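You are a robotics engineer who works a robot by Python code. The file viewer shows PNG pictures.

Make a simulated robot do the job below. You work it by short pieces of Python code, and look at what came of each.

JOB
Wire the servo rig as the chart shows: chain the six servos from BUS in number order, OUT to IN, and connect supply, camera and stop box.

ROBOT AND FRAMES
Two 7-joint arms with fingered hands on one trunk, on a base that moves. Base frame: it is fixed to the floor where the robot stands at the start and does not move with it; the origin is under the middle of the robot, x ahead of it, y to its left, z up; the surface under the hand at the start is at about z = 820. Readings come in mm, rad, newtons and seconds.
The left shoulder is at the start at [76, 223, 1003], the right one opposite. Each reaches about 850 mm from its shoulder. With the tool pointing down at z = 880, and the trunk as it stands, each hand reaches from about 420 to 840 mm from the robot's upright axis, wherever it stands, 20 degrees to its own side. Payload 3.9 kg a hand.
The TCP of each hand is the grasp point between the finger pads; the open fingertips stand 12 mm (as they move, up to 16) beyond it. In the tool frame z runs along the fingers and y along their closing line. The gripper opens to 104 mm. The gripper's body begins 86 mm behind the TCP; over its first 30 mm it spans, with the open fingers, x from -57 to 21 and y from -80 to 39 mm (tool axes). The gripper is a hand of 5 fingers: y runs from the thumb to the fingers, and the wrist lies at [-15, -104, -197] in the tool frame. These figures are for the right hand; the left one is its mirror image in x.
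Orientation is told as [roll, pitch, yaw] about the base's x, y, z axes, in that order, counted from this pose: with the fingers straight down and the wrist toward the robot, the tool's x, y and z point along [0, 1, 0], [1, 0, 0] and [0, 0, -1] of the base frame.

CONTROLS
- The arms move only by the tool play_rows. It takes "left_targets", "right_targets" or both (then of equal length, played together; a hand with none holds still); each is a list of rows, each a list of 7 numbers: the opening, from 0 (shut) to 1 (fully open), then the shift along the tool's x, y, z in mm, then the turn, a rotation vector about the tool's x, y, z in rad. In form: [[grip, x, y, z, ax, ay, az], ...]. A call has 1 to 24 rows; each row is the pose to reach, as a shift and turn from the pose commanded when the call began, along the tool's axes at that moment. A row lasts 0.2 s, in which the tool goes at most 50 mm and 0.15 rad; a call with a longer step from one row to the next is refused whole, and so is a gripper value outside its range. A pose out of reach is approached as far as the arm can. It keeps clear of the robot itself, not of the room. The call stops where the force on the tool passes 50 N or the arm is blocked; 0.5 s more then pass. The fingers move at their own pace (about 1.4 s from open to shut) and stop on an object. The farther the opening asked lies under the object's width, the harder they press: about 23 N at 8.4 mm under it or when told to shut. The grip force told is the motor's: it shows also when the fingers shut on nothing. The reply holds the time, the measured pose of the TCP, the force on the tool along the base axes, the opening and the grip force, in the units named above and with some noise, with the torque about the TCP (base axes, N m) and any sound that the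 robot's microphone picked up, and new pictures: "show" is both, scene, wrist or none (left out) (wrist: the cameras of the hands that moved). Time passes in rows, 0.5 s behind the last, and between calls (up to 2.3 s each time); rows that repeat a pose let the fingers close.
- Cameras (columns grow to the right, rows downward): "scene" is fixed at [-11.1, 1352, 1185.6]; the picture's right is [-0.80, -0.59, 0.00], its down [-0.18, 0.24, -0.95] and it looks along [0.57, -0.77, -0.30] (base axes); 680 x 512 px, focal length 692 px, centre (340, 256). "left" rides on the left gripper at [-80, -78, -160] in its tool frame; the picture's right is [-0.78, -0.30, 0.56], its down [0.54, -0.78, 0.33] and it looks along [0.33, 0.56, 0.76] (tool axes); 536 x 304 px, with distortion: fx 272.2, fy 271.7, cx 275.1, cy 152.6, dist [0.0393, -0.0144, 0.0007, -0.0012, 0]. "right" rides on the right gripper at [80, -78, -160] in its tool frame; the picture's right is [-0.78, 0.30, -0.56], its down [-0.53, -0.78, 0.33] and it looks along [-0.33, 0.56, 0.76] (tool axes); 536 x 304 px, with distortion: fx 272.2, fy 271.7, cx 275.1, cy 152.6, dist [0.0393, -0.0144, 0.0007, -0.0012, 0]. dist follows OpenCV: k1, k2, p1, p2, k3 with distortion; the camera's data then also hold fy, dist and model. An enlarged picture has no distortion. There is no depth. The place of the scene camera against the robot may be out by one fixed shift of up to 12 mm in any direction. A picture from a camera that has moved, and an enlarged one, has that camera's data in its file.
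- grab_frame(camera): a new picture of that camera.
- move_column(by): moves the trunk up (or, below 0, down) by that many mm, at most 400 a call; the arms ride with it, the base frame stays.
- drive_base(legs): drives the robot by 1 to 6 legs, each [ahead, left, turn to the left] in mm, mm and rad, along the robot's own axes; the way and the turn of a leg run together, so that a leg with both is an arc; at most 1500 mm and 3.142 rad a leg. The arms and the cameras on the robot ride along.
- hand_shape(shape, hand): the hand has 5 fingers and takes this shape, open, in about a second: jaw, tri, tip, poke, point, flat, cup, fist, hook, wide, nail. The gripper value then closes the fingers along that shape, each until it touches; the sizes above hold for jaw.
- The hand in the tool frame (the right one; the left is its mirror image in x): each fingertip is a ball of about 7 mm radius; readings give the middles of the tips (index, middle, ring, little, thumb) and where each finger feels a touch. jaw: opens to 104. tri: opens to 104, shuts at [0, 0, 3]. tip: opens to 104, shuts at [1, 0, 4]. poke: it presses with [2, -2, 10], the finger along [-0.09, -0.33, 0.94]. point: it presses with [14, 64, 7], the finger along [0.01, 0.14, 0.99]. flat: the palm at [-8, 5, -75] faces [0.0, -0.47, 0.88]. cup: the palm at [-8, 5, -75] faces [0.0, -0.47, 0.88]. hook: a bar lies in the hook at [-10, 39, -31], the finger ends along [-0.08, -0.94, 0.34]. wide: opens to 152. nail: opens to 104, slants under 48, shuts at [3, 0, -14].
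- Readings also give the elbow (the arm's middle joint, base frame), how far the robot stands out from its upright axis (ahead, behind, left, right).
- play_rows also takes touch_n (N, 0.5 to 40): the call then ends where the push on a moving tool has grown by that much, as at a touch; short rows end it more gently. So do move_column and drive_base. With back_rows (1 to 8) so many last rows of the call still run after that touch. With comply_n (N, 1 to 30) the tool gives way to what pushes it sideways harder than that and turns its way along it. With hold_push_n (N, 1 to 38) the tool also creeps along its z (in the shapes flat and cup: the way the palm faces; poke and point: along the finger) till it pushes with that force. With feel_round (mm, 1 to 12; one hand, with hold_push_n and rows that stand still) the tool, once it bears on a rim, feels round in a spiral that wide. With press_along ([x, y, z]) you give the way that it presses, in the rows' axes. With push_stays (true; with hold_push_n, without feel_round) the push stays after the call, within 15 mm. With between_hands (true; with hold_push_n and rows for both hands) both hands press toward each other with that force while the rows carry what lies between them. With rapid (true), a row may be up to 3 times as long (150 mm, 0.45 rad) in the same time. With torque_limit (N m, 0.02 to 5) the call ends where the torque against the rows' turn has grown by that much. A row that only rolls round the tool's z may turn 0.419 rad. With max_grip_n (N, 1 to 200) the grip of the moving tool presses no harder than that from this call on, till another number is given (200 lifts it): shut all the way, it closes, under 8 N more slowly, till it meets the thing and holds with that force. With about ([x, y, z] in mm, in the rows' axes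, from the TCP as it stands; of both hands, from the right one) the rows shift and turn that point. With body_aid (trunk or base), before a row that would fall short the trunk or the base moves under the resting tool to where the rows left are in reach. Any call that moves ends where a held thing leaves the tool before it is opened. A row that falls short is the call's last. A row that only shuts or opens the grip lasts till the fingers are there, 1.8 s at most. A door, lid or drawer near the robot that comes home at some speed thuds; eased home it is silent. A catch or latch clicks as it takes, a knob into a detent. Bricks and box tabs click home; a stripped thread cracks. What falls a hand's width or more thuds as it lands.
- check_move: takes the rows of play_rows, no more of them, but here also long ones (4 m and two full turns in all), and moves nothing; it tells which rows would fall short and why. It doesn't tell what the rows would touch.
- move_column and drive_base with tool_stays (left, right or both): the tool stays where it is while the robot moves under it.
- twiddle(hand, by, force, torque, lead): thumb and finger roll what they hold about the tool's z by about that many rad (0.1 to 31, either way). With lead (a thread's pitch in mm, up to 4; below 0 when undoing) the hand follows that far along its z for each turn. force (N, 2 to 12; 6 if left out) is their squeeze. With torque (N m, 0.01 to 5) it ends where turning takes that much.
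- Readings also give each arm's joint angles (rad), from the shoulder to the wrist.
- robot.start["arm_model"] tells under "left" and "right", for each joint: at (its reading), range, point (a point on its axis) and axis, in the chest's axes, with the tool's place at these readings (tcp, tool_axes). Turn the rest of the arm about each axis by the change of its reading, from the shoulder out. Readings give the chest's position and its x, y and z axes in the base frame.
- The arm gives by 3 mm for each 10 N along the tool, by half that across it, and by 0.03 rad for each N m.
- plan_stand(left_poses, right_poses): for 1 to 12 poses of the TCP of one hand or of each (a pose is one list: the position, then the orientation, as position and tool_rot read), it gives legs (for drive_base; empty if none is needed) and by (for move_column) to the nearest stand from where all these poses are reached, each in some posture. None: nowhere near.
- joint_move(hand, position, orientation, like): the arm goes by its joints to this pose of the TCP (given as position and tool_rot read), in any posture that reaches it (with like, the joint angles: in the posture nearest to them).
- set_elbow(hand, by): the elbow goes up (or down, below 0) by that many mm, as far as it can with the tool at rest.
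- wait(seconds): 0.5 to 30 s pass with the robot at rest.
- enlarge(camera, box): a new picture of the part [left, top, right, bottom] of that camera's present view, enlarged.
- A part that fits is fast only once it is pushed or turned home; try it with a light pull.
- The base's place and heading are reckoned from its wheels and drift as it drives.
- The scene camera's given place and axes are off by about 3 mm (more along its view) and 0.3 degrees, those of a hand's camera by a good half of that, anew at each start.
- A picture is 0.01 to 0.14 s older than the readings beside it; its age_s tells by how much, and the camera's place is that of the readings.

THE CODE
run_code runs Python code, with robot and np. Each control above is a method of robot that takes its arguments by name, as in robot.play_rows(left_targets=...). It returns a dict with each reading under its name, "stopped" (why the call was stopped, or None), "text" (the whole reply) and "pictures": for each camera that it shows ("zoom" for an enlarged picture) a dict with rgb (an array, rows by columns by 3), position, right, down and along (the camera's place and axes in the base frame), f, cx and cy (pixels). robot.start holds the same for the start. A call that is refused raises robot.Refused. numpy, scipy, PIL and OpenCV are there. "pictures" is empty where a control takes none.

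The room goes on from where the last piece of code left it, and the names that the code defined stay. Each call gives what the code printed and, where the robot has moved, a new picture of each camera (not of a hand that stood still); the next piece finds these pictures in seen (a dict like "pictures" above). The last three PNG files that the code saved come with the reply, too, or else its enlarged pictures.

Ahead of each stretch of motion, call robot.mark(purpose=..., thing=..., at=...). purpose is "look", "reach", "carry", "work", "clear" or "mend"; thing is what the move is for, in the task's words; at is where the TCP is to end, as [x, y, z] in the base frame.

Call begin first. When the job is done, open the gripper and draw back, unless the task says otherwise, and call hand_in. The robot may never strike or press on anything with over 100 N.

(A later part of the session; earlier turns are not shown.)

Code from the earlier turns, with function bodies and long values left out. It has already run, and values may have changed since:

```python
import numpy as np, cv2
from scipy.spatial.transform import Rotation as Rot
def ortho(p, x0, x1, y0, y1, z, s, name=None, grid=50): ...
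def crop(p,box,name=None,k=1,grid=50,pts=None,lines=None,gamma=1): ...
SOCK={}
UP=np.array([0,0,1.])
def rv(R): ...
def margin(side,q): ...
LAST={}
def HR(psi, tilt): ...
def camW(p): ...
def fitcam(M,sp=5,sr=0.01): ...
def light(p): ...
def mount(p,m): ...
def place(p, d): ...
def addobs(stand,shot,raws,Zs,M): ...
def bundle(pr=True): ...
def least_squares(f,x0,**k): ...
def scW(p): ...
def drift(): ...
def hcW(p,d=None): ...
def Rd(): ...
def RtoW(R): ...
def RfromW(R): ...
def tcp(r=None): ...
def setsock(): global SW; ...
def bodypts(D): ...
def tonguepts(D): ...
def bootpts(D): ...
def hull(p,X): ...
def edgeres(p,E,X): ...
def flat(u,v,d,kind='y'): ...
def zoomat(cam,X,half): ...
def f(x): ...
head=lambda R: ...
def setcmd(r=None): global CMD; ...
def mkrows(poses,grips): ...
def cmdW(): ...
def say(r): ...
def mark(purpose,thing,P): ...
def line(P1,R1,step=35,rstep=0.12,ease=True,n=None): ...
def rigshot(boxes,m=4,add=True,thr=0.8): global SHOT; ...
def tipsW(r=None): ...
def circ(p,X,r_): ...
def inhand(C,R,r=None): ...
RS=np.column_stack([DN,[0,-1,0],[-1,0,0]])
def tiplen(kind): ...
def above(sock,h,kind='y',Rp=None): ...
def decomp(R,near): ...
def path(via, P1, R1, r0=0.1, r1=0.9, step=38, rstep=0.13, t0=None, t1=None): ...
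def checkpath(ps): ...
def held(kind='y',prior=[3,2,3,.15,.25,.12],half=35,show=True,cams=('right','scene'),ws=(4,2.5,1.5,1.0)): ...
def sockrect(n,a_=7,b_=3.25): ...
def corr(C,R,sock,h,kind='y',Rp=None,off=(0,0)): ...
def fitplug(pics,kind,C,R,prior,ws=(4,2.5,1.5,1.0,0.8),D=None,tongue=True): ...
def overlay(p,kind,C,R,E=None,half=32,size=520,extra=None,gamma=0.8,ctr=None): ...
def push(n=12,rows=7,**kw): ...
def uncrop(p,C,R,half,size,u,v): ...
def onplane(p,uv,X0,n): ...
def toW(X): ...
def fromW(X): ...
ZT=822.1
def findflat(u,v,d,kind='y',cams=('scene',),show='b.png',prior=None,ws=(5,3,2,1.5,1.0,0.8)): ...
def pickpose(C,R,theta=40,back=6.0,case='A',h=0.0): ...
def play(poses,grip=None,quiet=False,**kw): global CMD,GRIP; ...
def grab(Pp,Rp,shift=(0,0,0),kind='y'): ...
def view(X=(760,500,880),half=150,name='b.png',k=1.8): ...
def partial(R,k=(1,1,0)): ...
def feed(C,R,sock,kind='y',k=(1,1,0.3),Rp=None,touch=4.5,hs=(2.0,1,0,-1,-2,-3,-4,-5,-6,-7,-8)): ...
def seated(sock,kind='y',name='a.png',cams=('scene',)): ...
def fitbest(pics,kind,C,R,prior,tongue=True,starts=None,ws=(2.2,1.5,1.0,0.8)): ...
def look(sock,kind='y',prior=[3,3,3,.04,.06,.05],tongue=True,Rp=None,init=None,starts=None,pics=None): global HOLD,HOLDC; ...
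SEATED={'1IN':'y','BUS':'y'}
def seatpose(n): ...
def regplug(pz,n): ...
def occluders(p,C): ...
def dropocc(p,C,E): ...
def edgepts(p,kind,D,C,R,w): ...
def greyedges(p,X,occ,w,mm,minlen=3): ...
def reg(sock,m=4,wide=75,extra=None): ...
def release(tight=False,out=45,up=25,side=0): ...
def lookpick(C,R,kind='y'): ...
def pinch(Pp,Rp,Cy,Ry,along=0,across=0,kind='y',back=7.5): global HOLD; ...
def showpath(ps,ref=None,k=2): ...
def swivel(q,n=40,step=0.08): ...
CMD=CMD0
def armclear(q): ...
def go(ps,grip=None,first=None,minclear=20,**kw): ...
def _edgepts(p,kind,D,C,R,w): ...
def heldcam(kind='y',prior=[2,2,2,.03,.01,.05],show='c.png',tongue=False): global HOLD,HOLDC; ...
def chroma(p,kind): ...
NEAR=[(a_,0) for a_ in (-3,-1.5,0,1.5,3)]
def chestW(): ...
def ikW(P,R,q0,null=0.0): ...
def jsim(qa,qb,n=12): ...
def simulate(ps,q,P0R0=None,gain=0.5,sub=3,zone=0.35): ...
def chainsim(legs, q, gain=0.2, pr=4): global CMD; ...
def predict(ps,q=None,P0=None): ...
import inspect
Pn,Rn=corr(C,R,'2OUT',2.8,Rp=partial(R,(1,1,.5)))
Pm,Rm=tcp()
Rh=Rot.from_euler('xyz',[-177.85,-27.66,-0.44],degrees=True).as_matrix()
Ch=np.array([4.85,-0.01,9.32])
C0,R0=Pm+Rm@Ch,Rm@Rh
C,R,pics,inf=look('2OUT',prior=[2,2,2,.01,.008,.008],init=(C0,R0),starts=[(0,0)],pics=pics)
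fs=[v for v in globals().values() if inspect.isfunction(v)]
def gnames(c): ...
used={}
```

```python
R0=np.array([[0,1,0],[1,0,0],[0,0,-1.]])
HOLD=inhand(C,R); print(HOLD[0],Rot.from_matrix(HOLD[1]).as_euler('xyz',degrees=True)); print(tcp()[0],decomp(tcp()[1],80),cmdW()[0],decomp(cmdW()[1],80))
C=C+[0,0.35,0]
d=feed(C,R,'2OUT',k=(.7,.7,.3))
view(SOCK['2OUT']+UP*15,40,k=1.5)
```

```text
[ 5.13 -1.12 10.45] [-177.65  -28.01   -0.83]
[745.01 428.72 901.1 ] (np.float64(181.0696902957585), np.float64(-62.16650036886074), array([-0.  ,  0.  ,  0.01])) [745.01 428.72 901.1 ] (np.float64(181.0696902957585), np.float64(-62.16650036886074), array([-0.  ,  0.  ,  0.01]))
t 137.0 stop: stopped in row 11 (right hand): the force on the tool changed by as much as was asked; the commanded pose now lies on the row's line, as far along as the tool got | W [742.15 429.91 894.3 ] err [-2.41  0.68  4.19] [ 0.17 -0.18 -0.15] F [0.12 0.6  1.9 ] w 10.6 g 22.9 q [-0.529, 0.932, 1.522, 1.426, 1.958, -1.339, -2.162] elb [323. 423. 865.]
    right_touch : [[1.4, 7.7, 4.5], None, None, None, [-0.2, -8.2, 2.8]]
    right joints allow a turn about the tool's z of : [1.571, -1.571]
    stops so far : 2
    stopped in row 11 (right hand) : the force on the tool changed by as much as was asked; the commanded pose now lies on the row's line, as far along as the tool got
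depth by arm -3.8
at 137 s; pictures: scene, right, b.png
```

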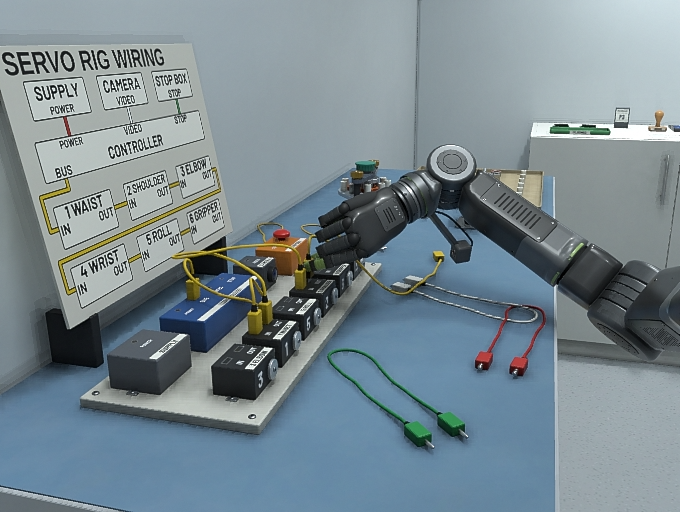

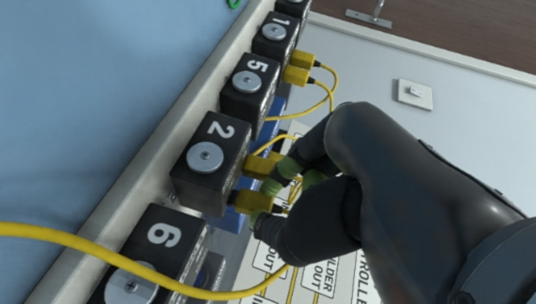

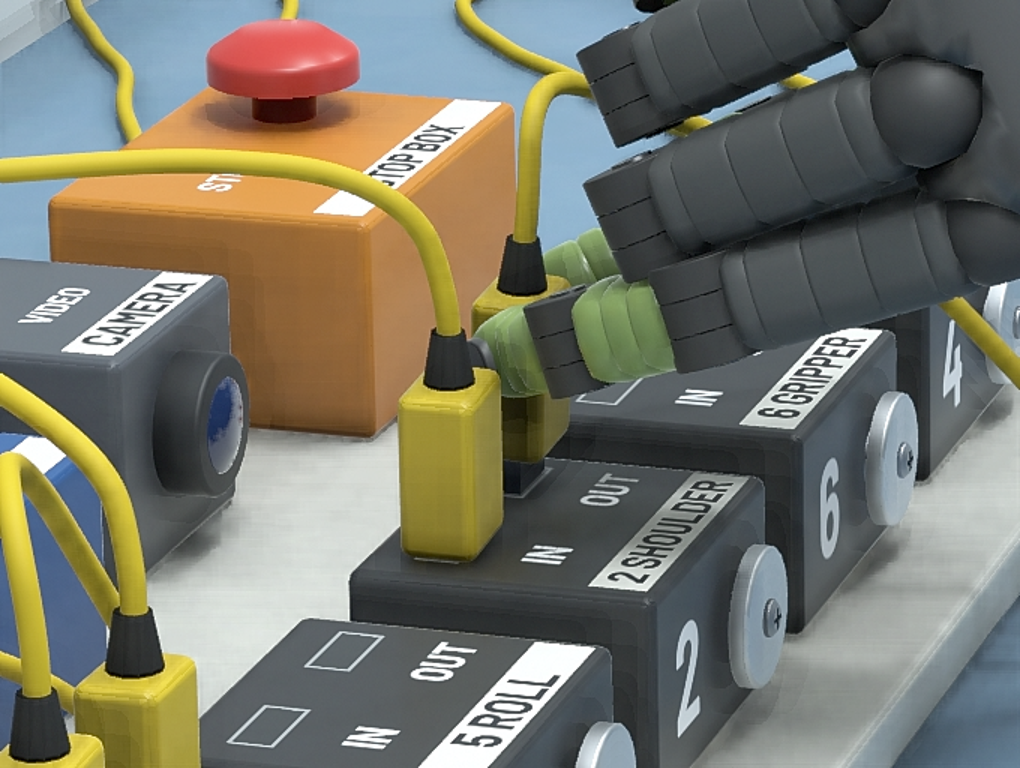

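```python
r=push(14,rows=10)
g,_=seated('2OUT',cams=('scene','right'))
```

```text
t 139.2 stop: None | W [743.41 429.86 886.6 ] err [ 1.26 -0.05 -7.7 ] [ 0.01 -0.46 -0.01] F [-0.35 -1.79 13.5 ] w 10.3 g 23.3 q [-0.513, 0.916, 1.501, 1.426, 1.958, -1.328, -2.187] elb [325. 428. 860.]
    right_mean force : [-0.81, -0.04, 9.01]
    right_touch : [[0.1, 8.4, 3.9], None, None, None, [-1.2, -8.3, 2.3]]
    right joints allow a turn about the tool's z of : [1.571, -1.571]
    heard : snap
    stops so far : 2
2OUT gap -0.67 [15, 0] (0.25, 0.6)
at 139 s; pictures: scene, right, a.png
```

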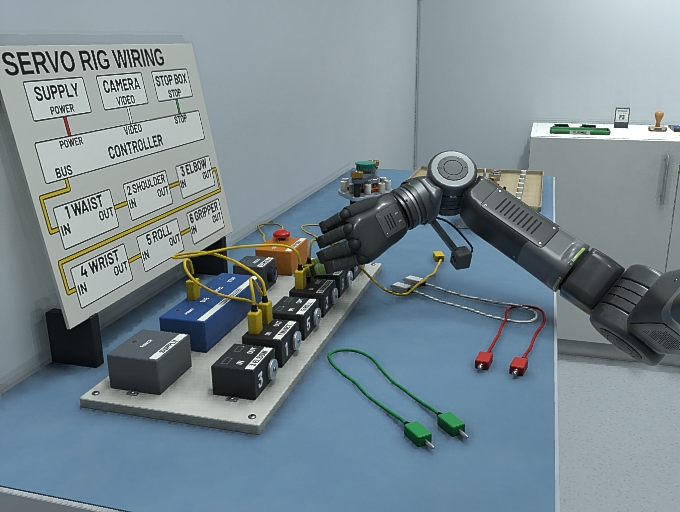

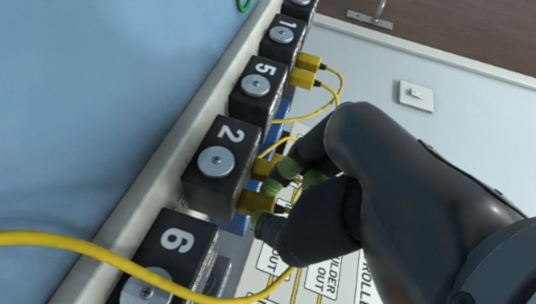

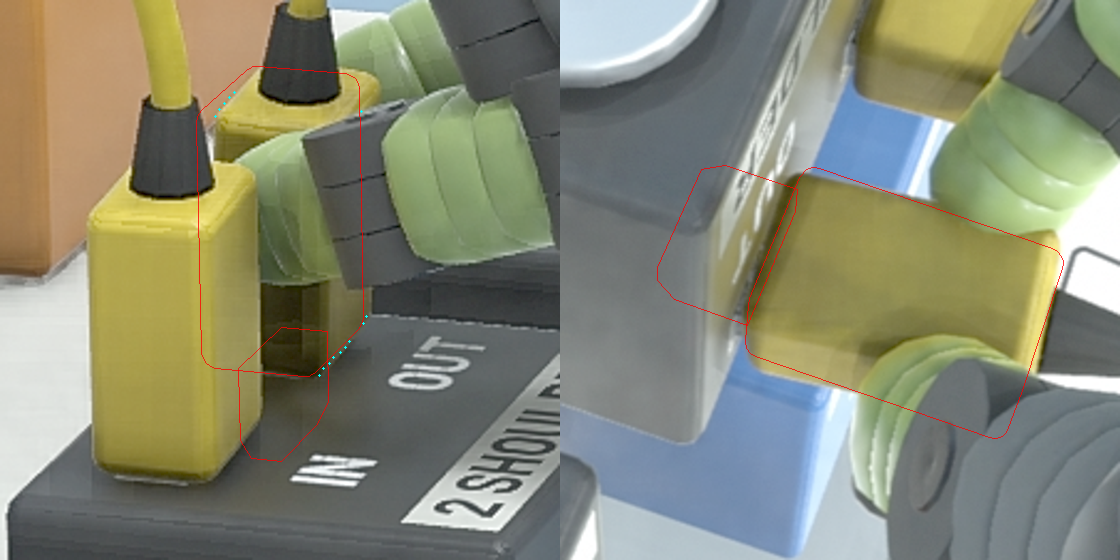

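```python
SEATED['2OUT']='y'
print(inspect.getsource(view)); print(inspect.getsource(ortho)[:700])
pz=zoomat('scene',np.array([600,200,830]),170)
im=ortho(pz,470,760,0,400,ZT+8,2.2,'b.png',grid=50)
crop(pz,[0,0,pz['rgb'].shape[1],pz['rgb'].shape[0]],'a.png',k=1.6)
```

```text
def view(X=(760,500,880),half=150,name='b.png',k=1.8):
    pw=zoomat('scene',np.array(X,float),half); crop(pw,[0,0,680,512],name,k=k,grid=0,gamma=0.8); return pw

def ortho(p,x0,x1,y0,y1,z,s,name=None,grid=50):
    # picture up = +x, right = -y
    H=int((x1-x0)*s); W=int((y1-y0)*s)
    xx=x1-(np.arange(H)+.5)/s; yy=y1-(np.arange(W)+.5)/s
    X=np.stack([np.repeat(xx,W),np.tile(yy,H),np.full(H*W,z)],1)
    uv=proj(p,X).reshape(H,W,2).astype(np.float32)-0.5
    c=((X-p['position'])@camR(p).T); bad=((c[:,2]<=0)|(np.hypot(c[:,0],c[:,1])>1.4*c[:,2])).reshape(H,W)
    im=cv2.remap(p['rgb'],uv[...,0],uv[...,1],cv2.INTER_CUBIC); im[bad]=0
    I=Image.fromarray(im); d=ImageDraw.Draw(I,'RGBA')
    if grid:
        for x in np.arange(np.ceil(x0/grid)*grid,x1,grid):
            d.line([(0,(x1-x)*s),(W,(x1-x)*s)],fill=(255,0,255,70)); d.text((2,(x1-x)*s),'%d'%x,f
at 139 s; pictures: b.png, a.png
```

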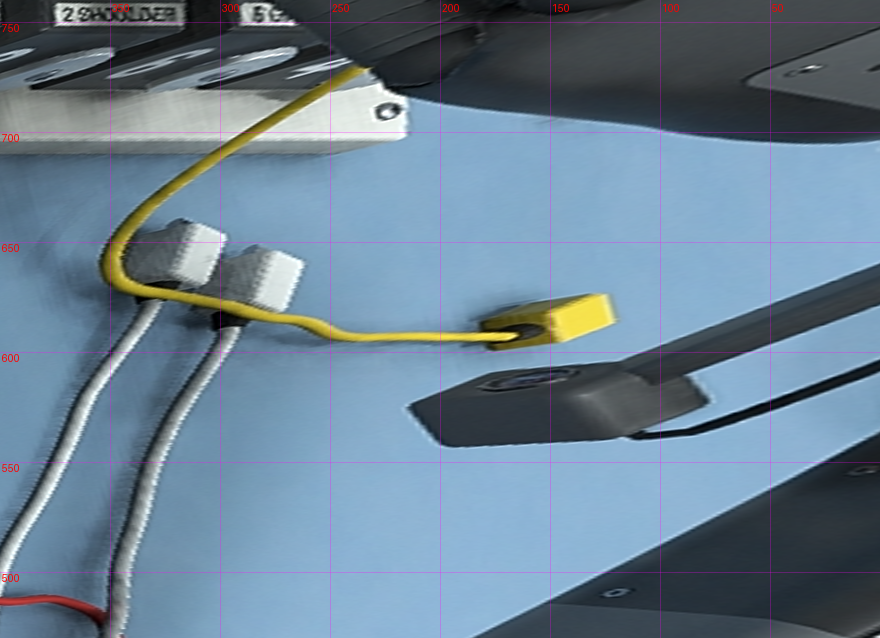

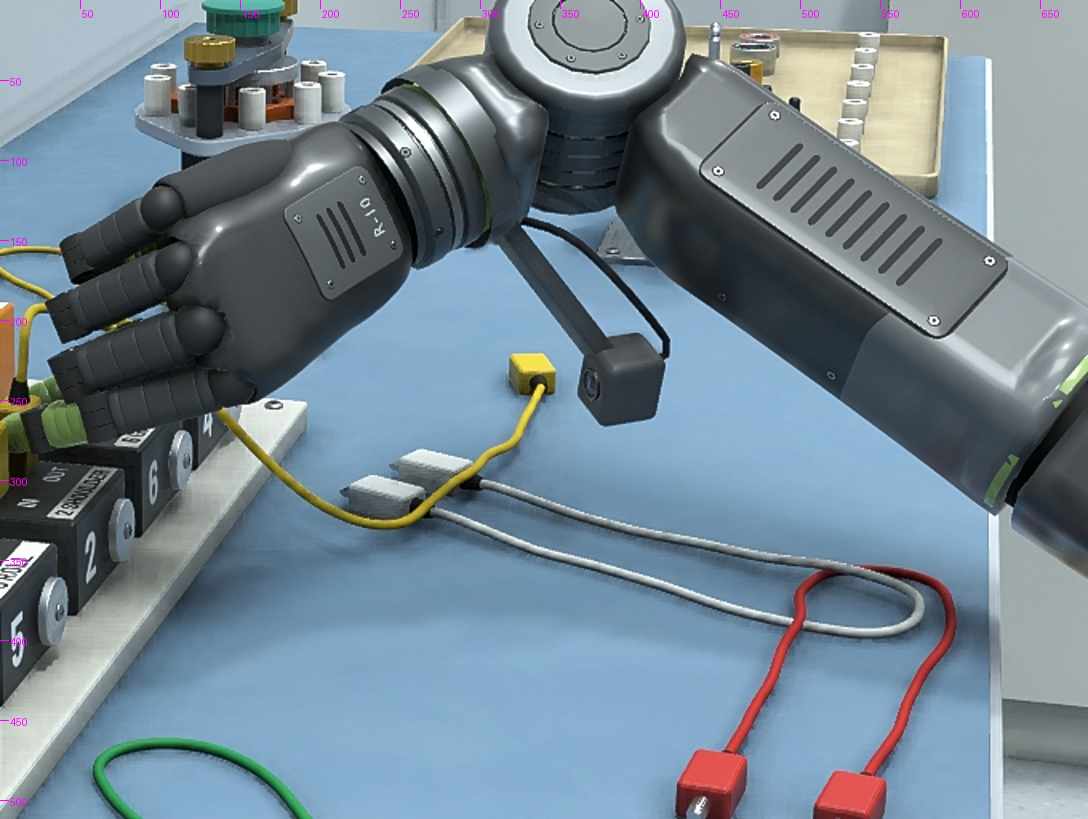

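```python
Cy,Ry=findflat(613,150,-82,'y')
for case,th in (('A',28),('B',50)):
    Pp,Rp=pickpose(Cy,Ry,th,7.5,case); print(case,Pp,np.round(decomp(Rp,80)[:2]))
Pp,Rp=pickpose(Cy,Ry,28,7.5,'A')
Pc,Rc=cmdW(); q_=np.array(LAST['right_joint angles'])
P3,R3=above('3IN',14)
for gain in (0,0.3):
    print('gain',gain)
    chainsim([([],Pc+[-45,-2,32],Rc,{}),([[665,330,945],[625,215,900]],Pp+UP*16,Rp,dict(r0=.05,r1=.9)),([Pp+[0,3,45],[650,330,945],[680,560,950],P3+[-30,-8,14]],P3,R3,dict(r0=.03,r1=.85))],q_,gain=gain)
```

```text
plug [612.59 144.04 827.76] -80.5 [48, 0] (0.12, 0.83)
A [611.38 154.32 834.57] [-81.  28.]
B [610.27 154.89 833.96] [ 99. -50.]
gain 0
3 rows; clear 29 margin 0.57 elbow z [860] end [-0.58  0.85  1.66  1.54  1.97 -1.41 -2.09] [297. 422. 860.]
40 rows; clear 37 margin 0.0 elbow z [866, 888, 923, 949, 963, 968, 966, 962, 962, 977] end [-1.    1.46  1.51  0.58  0.54 -1.88  2.45] [444. 440. 988.]
41 rows; clear 57 margin 0.0 elbow z [990, 976, 983, 984, 983, 981, 976, 961, 938, 910, 930] end [-0.86  1.08  1.37  2.13  1.6  -0.67 -1.35] [342. 405. 930.]
gain 0.3
3 rows; clear 29 margin 0.57 elbow z [860] end [-0.58  0.85  1.66  1.54  1.97 -1.41 -2.09] [297. 422. 860.]
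40 rows; clear 37 margin 0.0 elbow z [866, 888, 918, 932, 940, 946, 948, 948, 954, 971] end [-0.86  1.45  1.43  0.58  0.49 -1.89  2.43] [445. 440. 984.]
41 rows; clear 42 margin 0.0 elbow z [987, 966, 968, 977, 971, 961, 947, 924, 897, 873, 894] end [-0.62  1.05  1.24  2.13  1.54 -0.8  -1.35] [350. 417. 895.]
at 139 s; pictures: b.png
```

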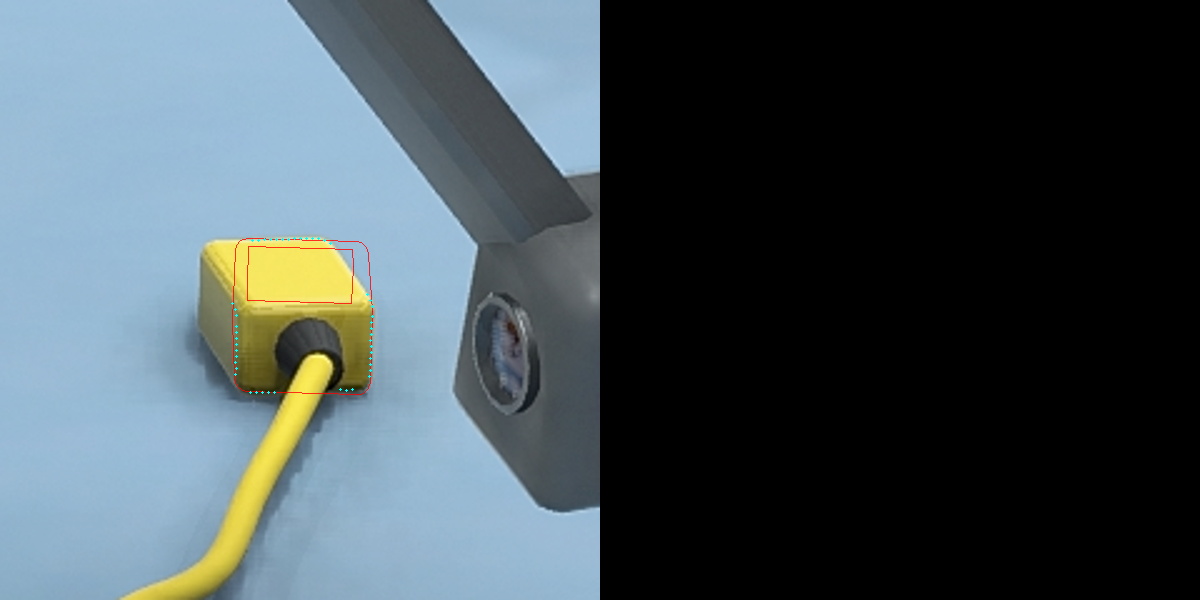

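```python
Cy,Ry=findflat(615,145,-69,'y',ws=(2.5,1.5,1,.8))
Pp,Rp=pickpose(Cy,Ry,28,7.5,'A'); print(Pp,decomp(Rp,80)[:2])
def simshow(legs,q,gain=0.2,k=3):
    global CMD
    keep=CMD
    try:
        for via,P,R,kw in legs:
            ps_=path(via,P,R,**kw); o=simulate(ps_,q,gain=gain); q=o[-1][0]
            print('leg',len(ps_))
            for (p_,r_),(a_,e_) in list(zip(ps_,o))[::-1][::k][::-1]: print('  ',p_.round(),np.round(decomp(r_,80)[:2]),a_,e_.round(),round(armclear(a_)),round(margin('right',a_).min(),2))
            CMD=(fromW(P),RfromW(R))
    finally: CMD=keep
    return q
simshow([([],Pc+[-45,-2,32],Rc,{}),([[665,330,945],[625,215,900]],Pp+UP*16,Rp,dict(r0=.05,r1=.9)),([Pp+[0,3,45],[650,330,945],[680,560,950],P3+[-30,-8,14]],P3,R3,dict(r0=.03,r1=.85))],q_,gain=0.15)
```

```text
plug [614.5  144.17 827.74] -70.0 [50, 0] (0.02, 1.0)
[611.44 154.05 834.57] (np.float64(-69.99825122173053), np.float64(28.0))
leg 3
   [698. 428. 919.] [181. -63.] [-0.58  0.85  1.66  1.54  1.97 -1.41 -2.09] [297. 422. 860.] 46 0.57
leg 39
   [686. 390. 935.] [166. -57.] [-0.69  0.83  1.77  1.62  1.82 -1.33 -1.83] [278. 414. 875.] 74 0.46
   [678. 367. 941.] [146. -50.] [-0.82  0.82  1.83  1.74  1.56 -1.22 -1.35] [262. 406. 898.] 101 0.33
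   [671. 347. 944.] [125. -43.] [-0.92  0.86  1.86  1.79  1.3  -1.26 -0.88] [268. 400. 921.] 115 0.24
   [665. 330. 945.] [105. -35.] [-0.96  0.94  1.88  1.77  1.08 -1.41 -0.47] [290. 397. 936.] 114 0.2
   [659. 313. 943.] [ 84. -28.] [-0.95  1.03  1.88  1.69  0.92 -1.58 -0.14] [317. 398. 945.] 105 0.2
   [653. 297. 940.] [ 64. -20.] [-0.92  1.1   1.87  1.59  0.79 -1.71  0.14] [339. 402. 948.] 95 0.23
   [647. 281. 934.] [ 43. -13.] [-0.89  1.14  1.86  1.49  0.68 -1.81  0.44] [354. 405. 949.] 88 0.2
   [641. 265. 927.] [23. -6.] [-0.85  1.16  1.84  1.42  0.58 -1.87  0.73] [362. 407. 948.] 83 0.13
   [635. 249. 919.] [2. 2.] [-0.81  1.17  1.8   1.37  0.5  -1.93  1.05] [366. 409. 944.] 78 0.08
   [630. 231. 909.] [-19.   9.] [-0.78  1.17  1.74  1.33  0.41 -1.97  1.4 ] [369. 411. 941.] 73 0.03
   [625. 213. 899.] [-39.  17.] [-0.75  1.2   1.67  1.26  0.34 -2.01  1.74] [378. 413. 941.] 70 0.0
   [619. 192. 885.] [-59.  24.] [-0.74  1.25  1.57  1.11  0.3  -2.01  2.11] [394. 418. 948.] 72 0.0
   [611. 154. 851.] [-70.  28.] [-0.72  1.3   1.44  0.86  0.33 -1.91  2.3 ] [410. 424. 955.] 48 0.1
leg 40
   [611. 156. 873.] [-69.  28.] [-0.75  1.32  1.53  0.87  0.28 -1.94  2.24] [413. 424. 960.] 66 0.06
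   [617. 184. 907.] [-49.  20.] [-0.8   1.24  1.72  1.12  0.29 -1.99  1.85] [388. 415. 954.] 79 0.02
   [628. 227. 926.] [-28.  13.] [-0.85  1.21  1.8   1.3   0.39 -2.01  1.55] [376. 411. 953.] 82 0.0
   [638. 272. 937.] [-7.  5.] [-0.91  1.2   1.86  1.42  0.53 -2.01  1.28] [370. 408. 959.] 89 0.0
   [647. 313. 944.] [14. -2.] [-0.96  1.19  1.88  1.53  0.65 -2.01  1.02] [367. 407. 964.] 95 0.0
   [653. 346. 946.] [ 35. -10.] [-0.97  1.18  1.87  1.64  0.74 -1.97  0.76] [364. 406. 963.] 96 0.04
   [657. 379. 947.] [ 56. -17.] [-0.96  1.16  1.86  1.77  0.82 -1.9   0.5 ] [358. 405. 960.] 96 0.11
   [661. 411. 948.] [ 76. -24.] [-0.95  1.13  1.84  1.91  0.89 -1.81  0.26] [348. 403. 954.] 95 0.2
   [664. 446. 949.] [ 98. -32.] [-0.91  1.07  1.81  2.05  0.97 -1.68 -0.01] [334. 401. 943.] 94 0.24
   [668. 482. 949.] [119. -39.] [-0.86  1.    1.78  2.16  1.08 -1.51 -0.3 ] [315. 401. 926.] 93 0.29
   [673. 520. 950.] [139. -47.] [-0.8   0.93  1.74  2.22  1.24 -1.32 -0.64] [297. 404. 907.] 92 0.29
   [681. 564. 950.] [160. -54.] [-0.73  0.87  1.67  2.21  1.47 -1.15 -1.05] [288. 410. 887.] 82 0.3
   [693. 630. 942.] [181. -62.] [-0.63  0.89  1.49  2.18  1.71 -1.03 -1.46] [303. 417. 872.] 57 0.33
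   [744. 685. 912.] [182. -62.] [-0.64  1.05  1.25  2.13  1.54 -0.79 -1.35] [349. 416. 897.] 44 0.38
at 139 s; pictures: b.png
```

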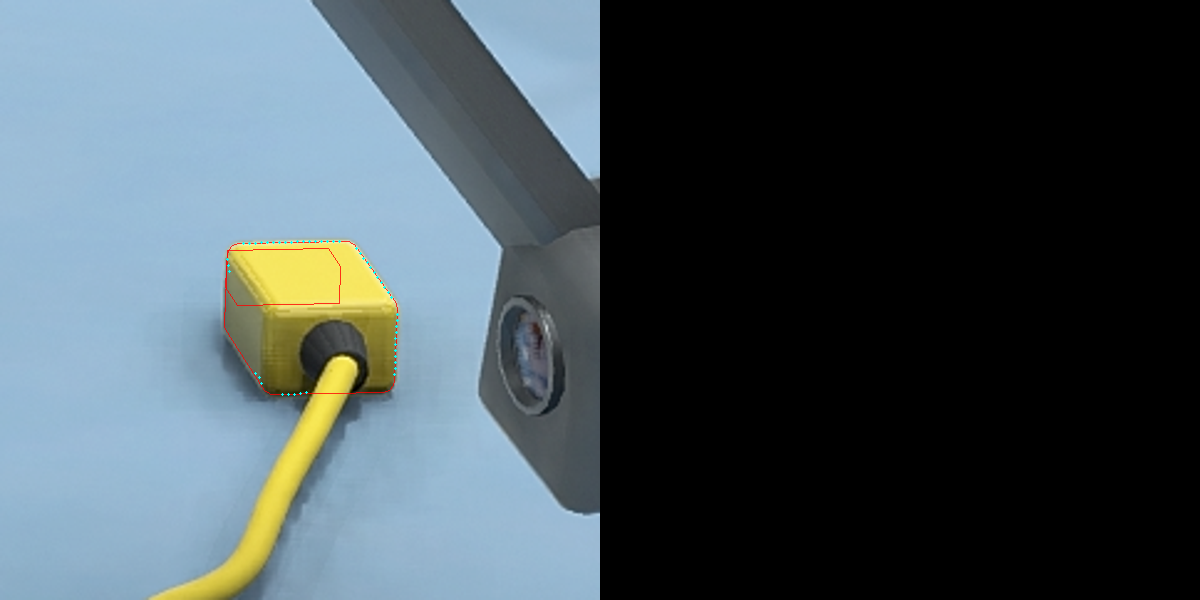

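```python
Pp,Rp=pickpose(Cy,Ry,38,7.0,'A'); R3=HR(180,-52); P3=SOCK['3IN']+[-6,0,44]
simshow([([],Pc+[-45,-2,32],Rc,{}),([[665,330,940],[625,215,895]],Pp+UP*16,Rp,dict(r0=.03,r1=.92,t0=.02,t1=.8)),([Pp+[0,8,42],[650,330,925],[680,560,945],P3+[-30,-8,14]],P3,R3,dict(r0=.03,r1=.85,t0=.15,t1=.9))],q_,gain=0.15)
```

```text
leg 3
   [698. 428. 919.] [181. -63.] [-0.58  0.85  1.66  1.54  1.97 -1.41 -2.09] [297. 422. 860.] 46 0.57
leg 39
   [687. 393. 932.] [165. -54.] [-0.72  0.85  1.77  1.62  1.8  -1.34 -1.76] [280. 411. 883.] 78 0.44
   [679. 370. 937.] [145. -44.] [-0.86  0.86  1.84  1.69  1.59 -1.28 -1.3 ] [272. 403. 910.] 104 0.29
   [672. 350. 939.] [125. -35.] [-0.95  0.91  1.89  1.69  1.39 -1.34 -0.86] [282. 398. 932.] 115 0.2
   [666. 333. 940.] [106. -25.] [-0.98  0.98  1.93  1.64  1.23 -1.46 -0.49] [301. 397. 944.] 114 0.18
   [660. 316. 939.] [ 86. -16.] [-0.96  1.04  1.94  1.56  1.1  -1.57 -0.17] [319. 398. 948.] 107 0.19
   [654. 300. 935.] [66. -7.] [-0.92  1.06  1.94  1.5   0.99 -1.65  0.14] [328. 400. 945.] 98 0.23
   [648. 284. 930.] [46.  2.] [-0.86  1.05  1.92  1.48  0.88 -1.69  0.47] [329. 402. 936.] 91 0.29
   [642. 268. 923.] [26. 11.] [-0.8   1.02  1.88  1.51  0.77 -1.71  0.81] [322. 403. 923.] 86 0.3
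   [636. 251. 915.] [ 5. 19.] [-0.75  0.98  1.81  1.57  0.63 -1.73  1.17] [315. 406. 908.] 78 0.28
   [630. 233. 905.] [-15.  28.] [-0.7   0.96  1.71  1.62  0.45 -1.77  1.56] [314. 409. 897.] 68 0.24
   [625. 214. 895.] [-36.  35.] [-0.67  0.99  1.59  1.59  0.28 -1.85  1.93] [326. 412. 895.] 55 0.16
   [619. 192. 881.] [-57.  38.] [-0.63  1.1   1.46  1.38  0.17 -1.96  2.24] [360. 415. 908.] 47 0.05
   [611. 154. 850.] [-70.  38.] [-0.58  1.2   1.34  1.06  0.17 -1.91  2.4 ] [390. 422. 923.] 41 0.1
leg 40
   [611. 160. 871.] [-69.  38.] [-0.6   1.21  1.4   1.1   0.15 -1.95  2.36] [391. 421. 927.] 53 0.06
   [618. 200. 899.] [-47.  38.] [-0.67  1.04  1.55  1.51  0.2  -1.91  2.09] [340. 412. 903.] 53 0.09
   [630. 245. 911.] [-26.  33.] [-0.69  0.97  1.65  1.7   0.37 -1.86  1.81] [318. 410. 896.] 64 0.15
   [641. 288. 919.] [-5. 27.] [-0.72  0.95  1.73  1.76  0.57 -1.81  1.5 ] [310. 408. 899.] 74 0.2
   [649. 325. 924.] [16. 20.] [-0.76  0.97  1.79  1.77  0.76 -1.77  1.2 ] [311. 406. 908.] 81 0.23
   [654. 357. 929.] [37. 12.] [-0.81  1.    1.83  1.75  0.92 -1.75  0.89] [316. 403. 919.] 87 0.26
   [658. 389. 933.] [58.  5.] [-0.84  1.03  1.85  1.76  1.06 -1.73  0.58] [325. 402. 929.] 89 0.28
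   [662. 421. 936.] [78. -3.] [-0.85  1.06  1.86  1.8   1.16 -1.71  0.29] [332. 402. 935.] 88 0.3
   [665. 454. 940.] [ 98. -12.] [-0.85  1.08  1.84  1.86  1.25 -1.67  0.01] [337. 403. 936.] 86 0.3
   [669. 489. 942.] [119. -20.] [-0.82  1.07  1.81  1.94  1.34 -1.61 -0.28] [338. 404. 932.] 82 0.33
   [674. 525. 944.] [139. -29.] [-0.78  1.05  1.77  2.01  1.45 -1.51 -0.58] [335. 405. 923.] 77 0.37
   [681. 567. 945.] [159. -38.] [-0.73  1.03  1.7   2.06  1.58 -1.39 -0.91] [333. 408. 911.] 70 0.43
   [694. 630. 939.] [179. -48.] [-0.66  1.03  1.54  2.09  1.72 -1.23 -1.25] [340. 412. 901.] 57 0.43
   [745. 684. 911.] [180. -52.] [-0.67  1.15  1.31  2.07  1.58 -0.94 -1.21] [373. 416. 920.] 53 0.45
at 139 s; pictures: none, as the robot has not moved
```

```python
rl=release(True,out=45,up=28)
mark('clear','third yellow cable, plug in servo 2 OUT',rl[-1][0])
r=go(rl,grip=[0.17]*5+[0.2],minclear=15)
g,_=seated('2OUT',cams=('scene','right'))
Cy,Ry=findflat(614.5,144,-70,'y',ws=(2.5,1.5,1,.8))
```

```text
rows 6 arm clearance 26 joint margin 0.57 lowest elbow 860 end q [-0.58  0.85  1.67  1.55  1.97 -1.42 -2.09] [297. 421. 860.]
t 141.1 stop: None | W [698.43 427.05 914.5 ] err [ 2.04 -0.81 -6.85] [ 0.05  0.52 -0.05] F [ 0.02 -0.22  0.7 ] w 21.4 g 0.0 q [-0.564, 0.85, 1.658, 1.546, 1.958, -1.424, -2.084] elb [300. 423. 859.]
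    right joints allow a turn about the tool's z of : [1.571, -1.571]
    stops so far : 2
2OUT gap -0.34 [14, 0] (0.05, 0.71)
plug [614.48 144.12 827.74] -70.3 [51, 0] (0.03, 1.0)
at 141 s; pictures: scene, right, a.png, b.png
```

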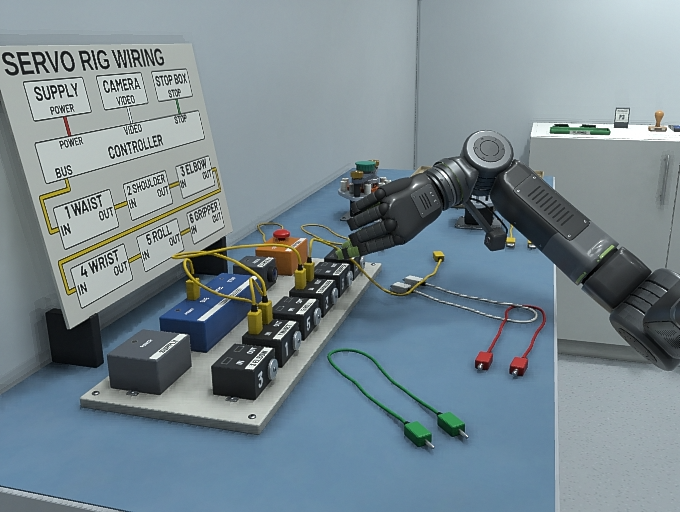

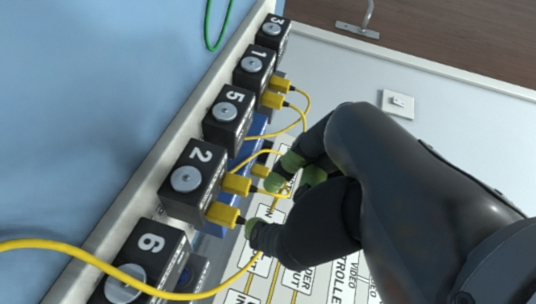

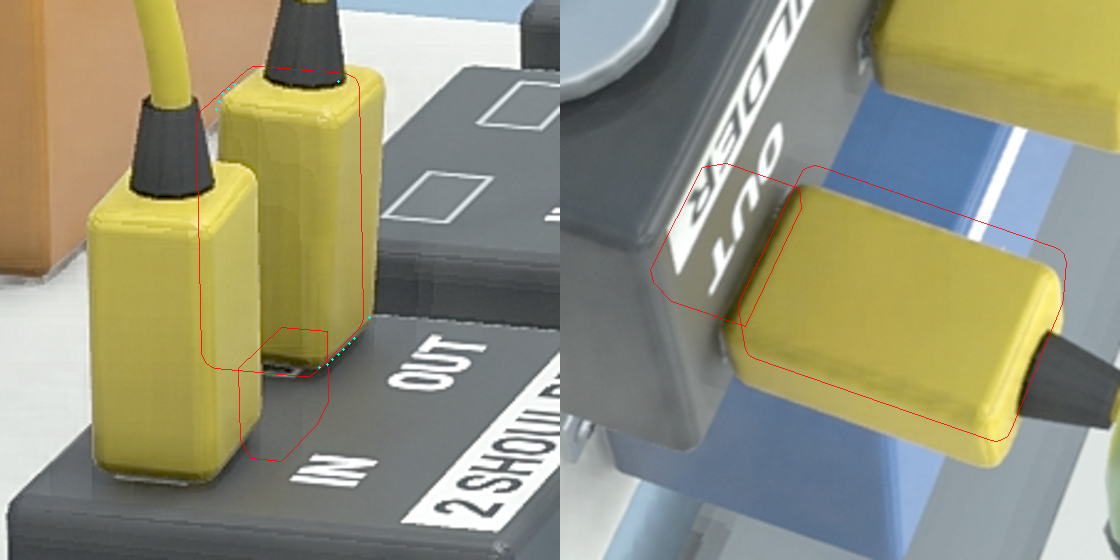

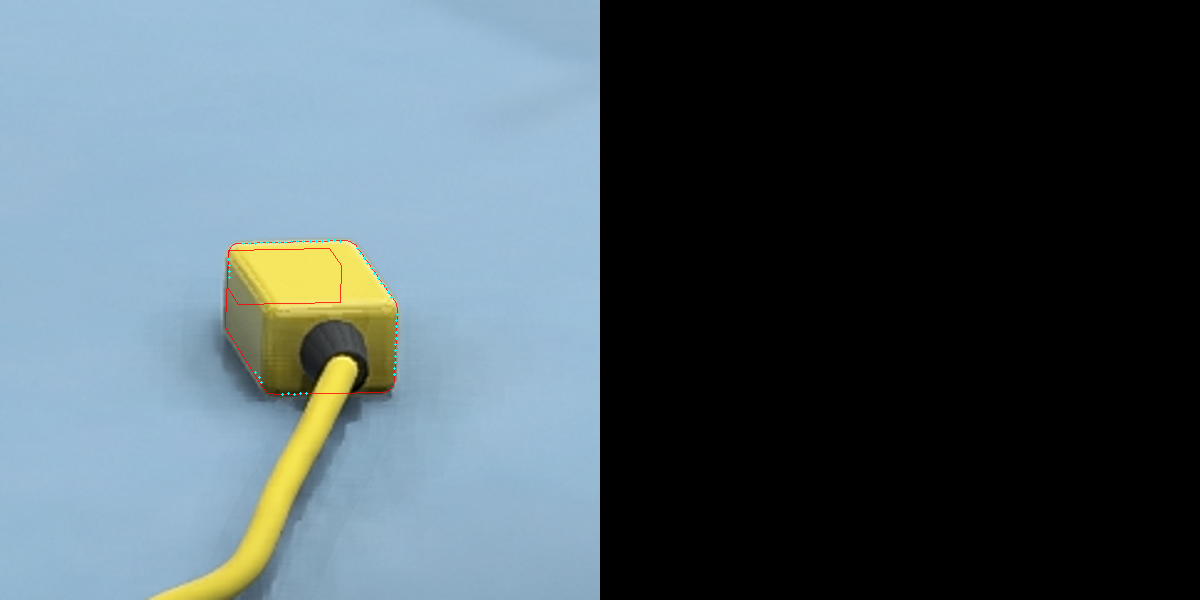

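```python
Pp,Rp=pickpose(Cy,Ry,38,7.0,'A')
ps=path([[672,400,945],[650,320,940],[622,215,895]],Pp+UP*16,Rp,r0=.05,r1=.92,t0=.04,t1=.8)
mark('reach','third yellow cable, second plug',Pp)
r=go(ps,grip=0.24,first=len(ps)//2)
if r is not None and r['stopped'] is None: Cy,Ry=lookpick(Cy,Ry)
```

```text
rows 39 arm clearance 39 joint margin 0.0 lowest elbow 864 end q [-0.53  1.19  1.34  1.07  0.12 -1.92  2.38] [394. 422. 917.]
t 145.3 stop: None | W [645.23 299.84 936.5 ] err [ 0.78 -0.17  0.41] [ 0.23 -0.33  0.2 ] F [-0.23 -0.34  0.  ] w 24.7 g 0.1 q [-0.789, 1.063, 1.922, 1.525, 0.909, -1.731, 0.202] elb [339. 404. 931.]
    right joints allow a turn about the tool's z of : [0.873, -1.222]
    stops so far : 2
t 149.8 stop: None | W [610.07 153.   849.9 ] err [-1.33 -1.21 -0.11] [-0.41  0.16 -0.06] F [ 0.26  0.12 -0.4 ] w 24.7 g 0.0 q [-0.433, 1.18, 1.297, 1.07, 0.044, -1.923, 2.346] elb [400. 428. 909.]
    right joints allow a turn about the tool's z of : [1.047, -2.443]
    stops so far : 2
scene sees plug at [614.55 144.18 827.74] -70.8 [49, 0] (0.03, 0.96)
hand camera sees plug at [613.8  140.76 827.71] -70.0 [66, 0] (0.04, 0.95)
tips mid in plug axes: by reading [-7.82 -1.04 19.58]  by hand camera [-9.28 -0.13 19.29]
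at 150 s; pictures: scene, right, a.png
```

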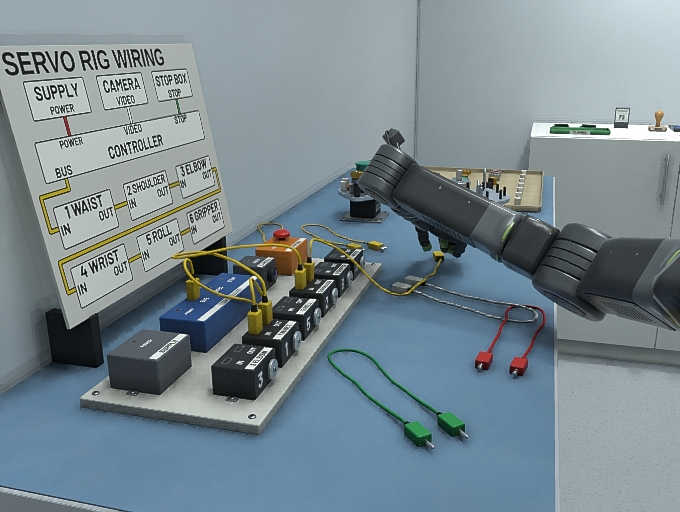

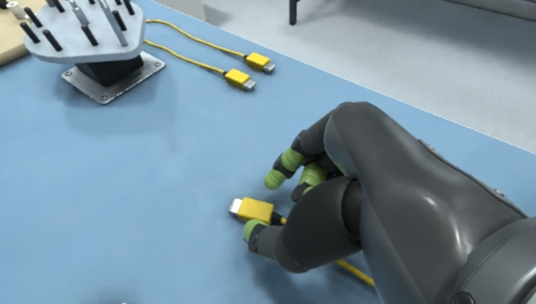

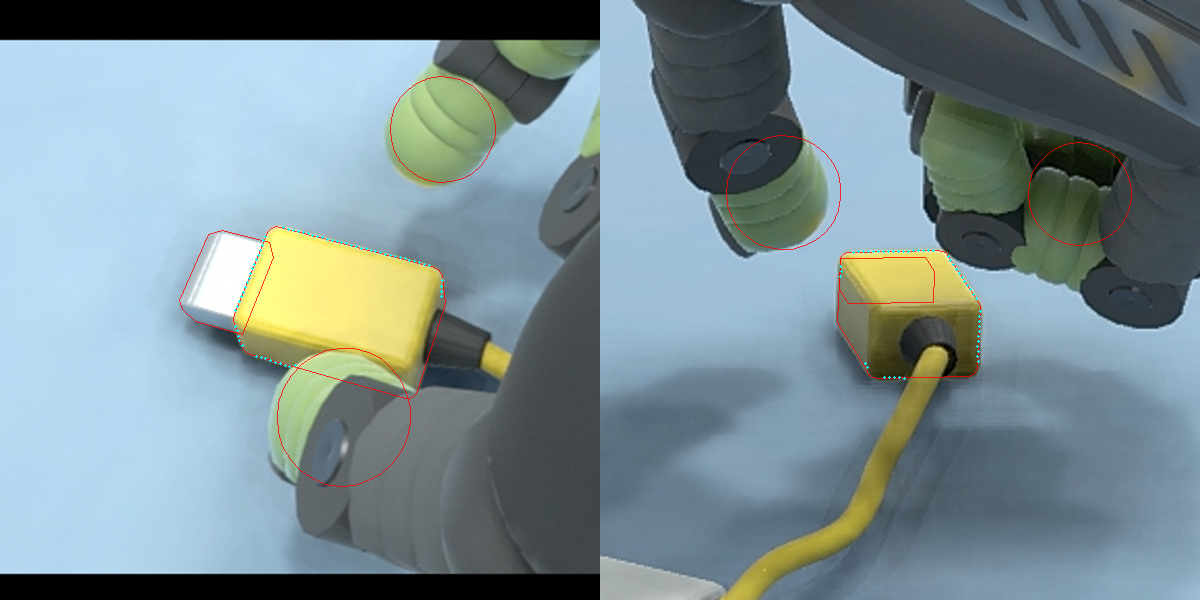

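```python
out=pinch(Pp,Rp,Cy,Ry,along=1.2,across=0,kind='y',back=7.0)
P,Rt=tcp(); P1,R1=above('3IN',14); print(P1,decomp(R1,80))
ps=path([P+[0,8,42],[645,330,925],[675,560,945],P1+[-30,-8,14]],P1,R1,r0=.03,r1=.85,t0=.15,t1=.9)
o,cl,mg=predict(ps+[(P1-UP*25,R1)]); print(len(ps),cl,mg,[int(e[2]) for q,e in o[::3]])
```

```text
t 152.6 stop: stopped in row 10 (right hand): the force on the tool changed by as much as was asked; the commanded pose now lies on the row's line, as far along as the tool got | W [610.04 151.51 832.7 ] err [-0.42 -0.35  2.7 ] [ 0.23 -0.1   0.05] F [0.83 0.22 0.7 ] w 26.9 g 0.1 q [-0.403, 1.164, 1.257, 1.054, 0.058, -1.897, 2.368] elb [398. 430. 906.]
    right_touch : [[-4.7, 21.2, 11.0], None, None, None, None]
    right joints allow a turn about the tool's z of : [1.047, -2.269]
    stops so far : 2
    stopped in row 10 (right hand) : the force on the tool changed by as much as was asked; the commanded pose now lies on the row's line, as far along as the tool got
touch height error -1.3
t 153.7 stop: None | W [610.14 151.48 832.7 ] err [ 0.09 -0.04 -0.  ] [0. 0. 0.] F [-0.27 -0.43  0.3 ] w 13.8 g 10.3 q [-0.403, 1.164, 1.257, 1.052, 0.058, -1.895, 2.368] elb [398. 430. 906.]
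    right_mean force : [0.12, 0.29, 0.64]
    right_touch : [[0.9, 6.9, 4.1], None, None, None, [0.2, -8.8, 2.6]]
    right joints allow a turn about the tool's z of : [1.047, -2.269]
    stops so far : 2
[1.2, 11.4, 2.8] [-0.6, -14.2, 3.2]
held (hand cam) [ 4.84 -2.93  9.97] [178.87 -38.21   2.04] [63, 0] (0.1, 0.92)
[746.28 687.65 912.56] (np.float64(180.1251939527089), np.float64(-51.77914691195075), array([ 0.02,  0.  , -0.02]))
40 33.59112413314581 0.07844635334153849 [909, 884, 875, 877, 886, 897, 908, 915, 919, 916, 909, 898, 889, 913]
at 154 s; pictures: scene, right, c.png
```

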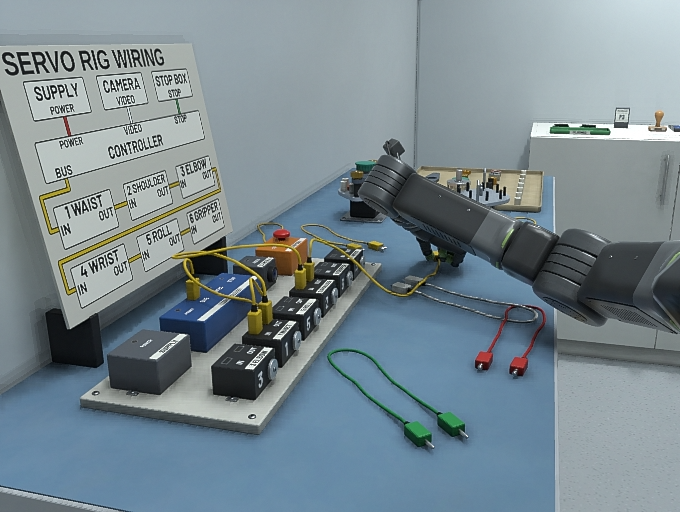

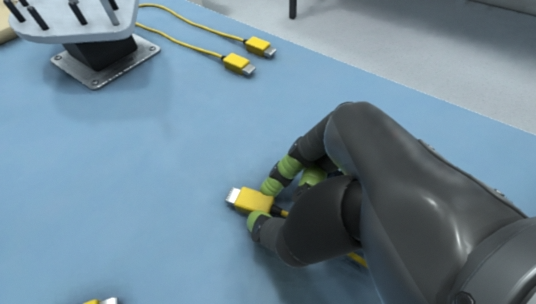

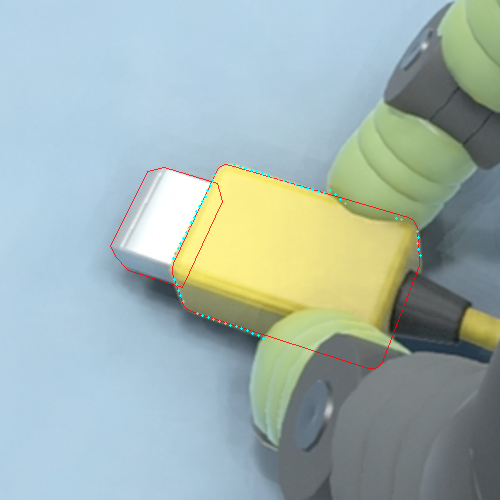

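```python
mark('carry','third yellow cable, plug to servo 3 IN',P1)
print(checkpath(ps)[:100])
r=play(ps[:20])
if r['stopped'] is None:
    o,cl,mg=predict(ps[20:]+[(P1-UP*25,R1)]); print('rest',cl,mg)
    if cl>22:
        r=play(ps[20:])
        if r['stopped'] is None: C,R,pics,inf=look('3IN')
```

```text
every row is in reach
t 158.2 stop: None | W [653.07 392.64 932.1 ] err [-0.18  0.65 -1.02] [-0.29  0.08  0.29] F [ 0.13 -0.8  -0.2 ] w 13.7 g 10.4 q [-0.641, 1.052, 1.768, 1.765, 1.0, -1.82, 0.4] elb [345. 414. 910.]
    right_touch : [[0.9, 7.3, 4.9], None, None, None, [0.0, -9.2, 2.5]]
    right joints allow a turn about the tool's z of : [0.698, -1.571]
    stops so far : 2
rest 36.20767805264056 0.19128305341763463
t 163.3 stop: None | W [747.78 688.34 914.2 ] err [1.5  0.69 1.64] [ 0.28  0.03 -0.09] F [-0.16 -0.15  0.1 ] w 13.2 g 9.9 q [-0.543, 1.164, 1.218, 2.063, 1.527, -1.007, -1.187] elb [387. 423. 915.]
    right_touch : [[1.3, 8.0, 3.2], None, None, None, [0.7, -8.0, 1.8]]
    right joints allow a turn about the tool's z of : [6.283, -2.967]
    stops so far : 2
reg ['t3IN', 's3OUT', 't3OUT', 'sSUP', 'tSUP', 'l3', 's3IN', 't3IN', 't3OUT', 'l3'] [0.99 0.28 1.23 0.06 7.19 3.45] 0.06
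  score 162 tip [ 0.74  1.96 15.12] turn [-1.32 -0.99  0.39] [66, 49, 30, 24] (0.06, 0.96)
  score 162 tip [ 0.73  1.92 15.08] turn [-1.13 -0.98  0.41] [65, 49, 29, 24] (0.06, 0.97)
  score 162 tip [ 0.74  1.9  15.09] turn [-1.1  -0.95  0.19] [65, 49, 29, 24] (0.07, 0.97)
held [ 5.47 -2.18  9.98] [178.39 -37.23   3.32]
at 164 s; pictures: scene, right, a.png
```

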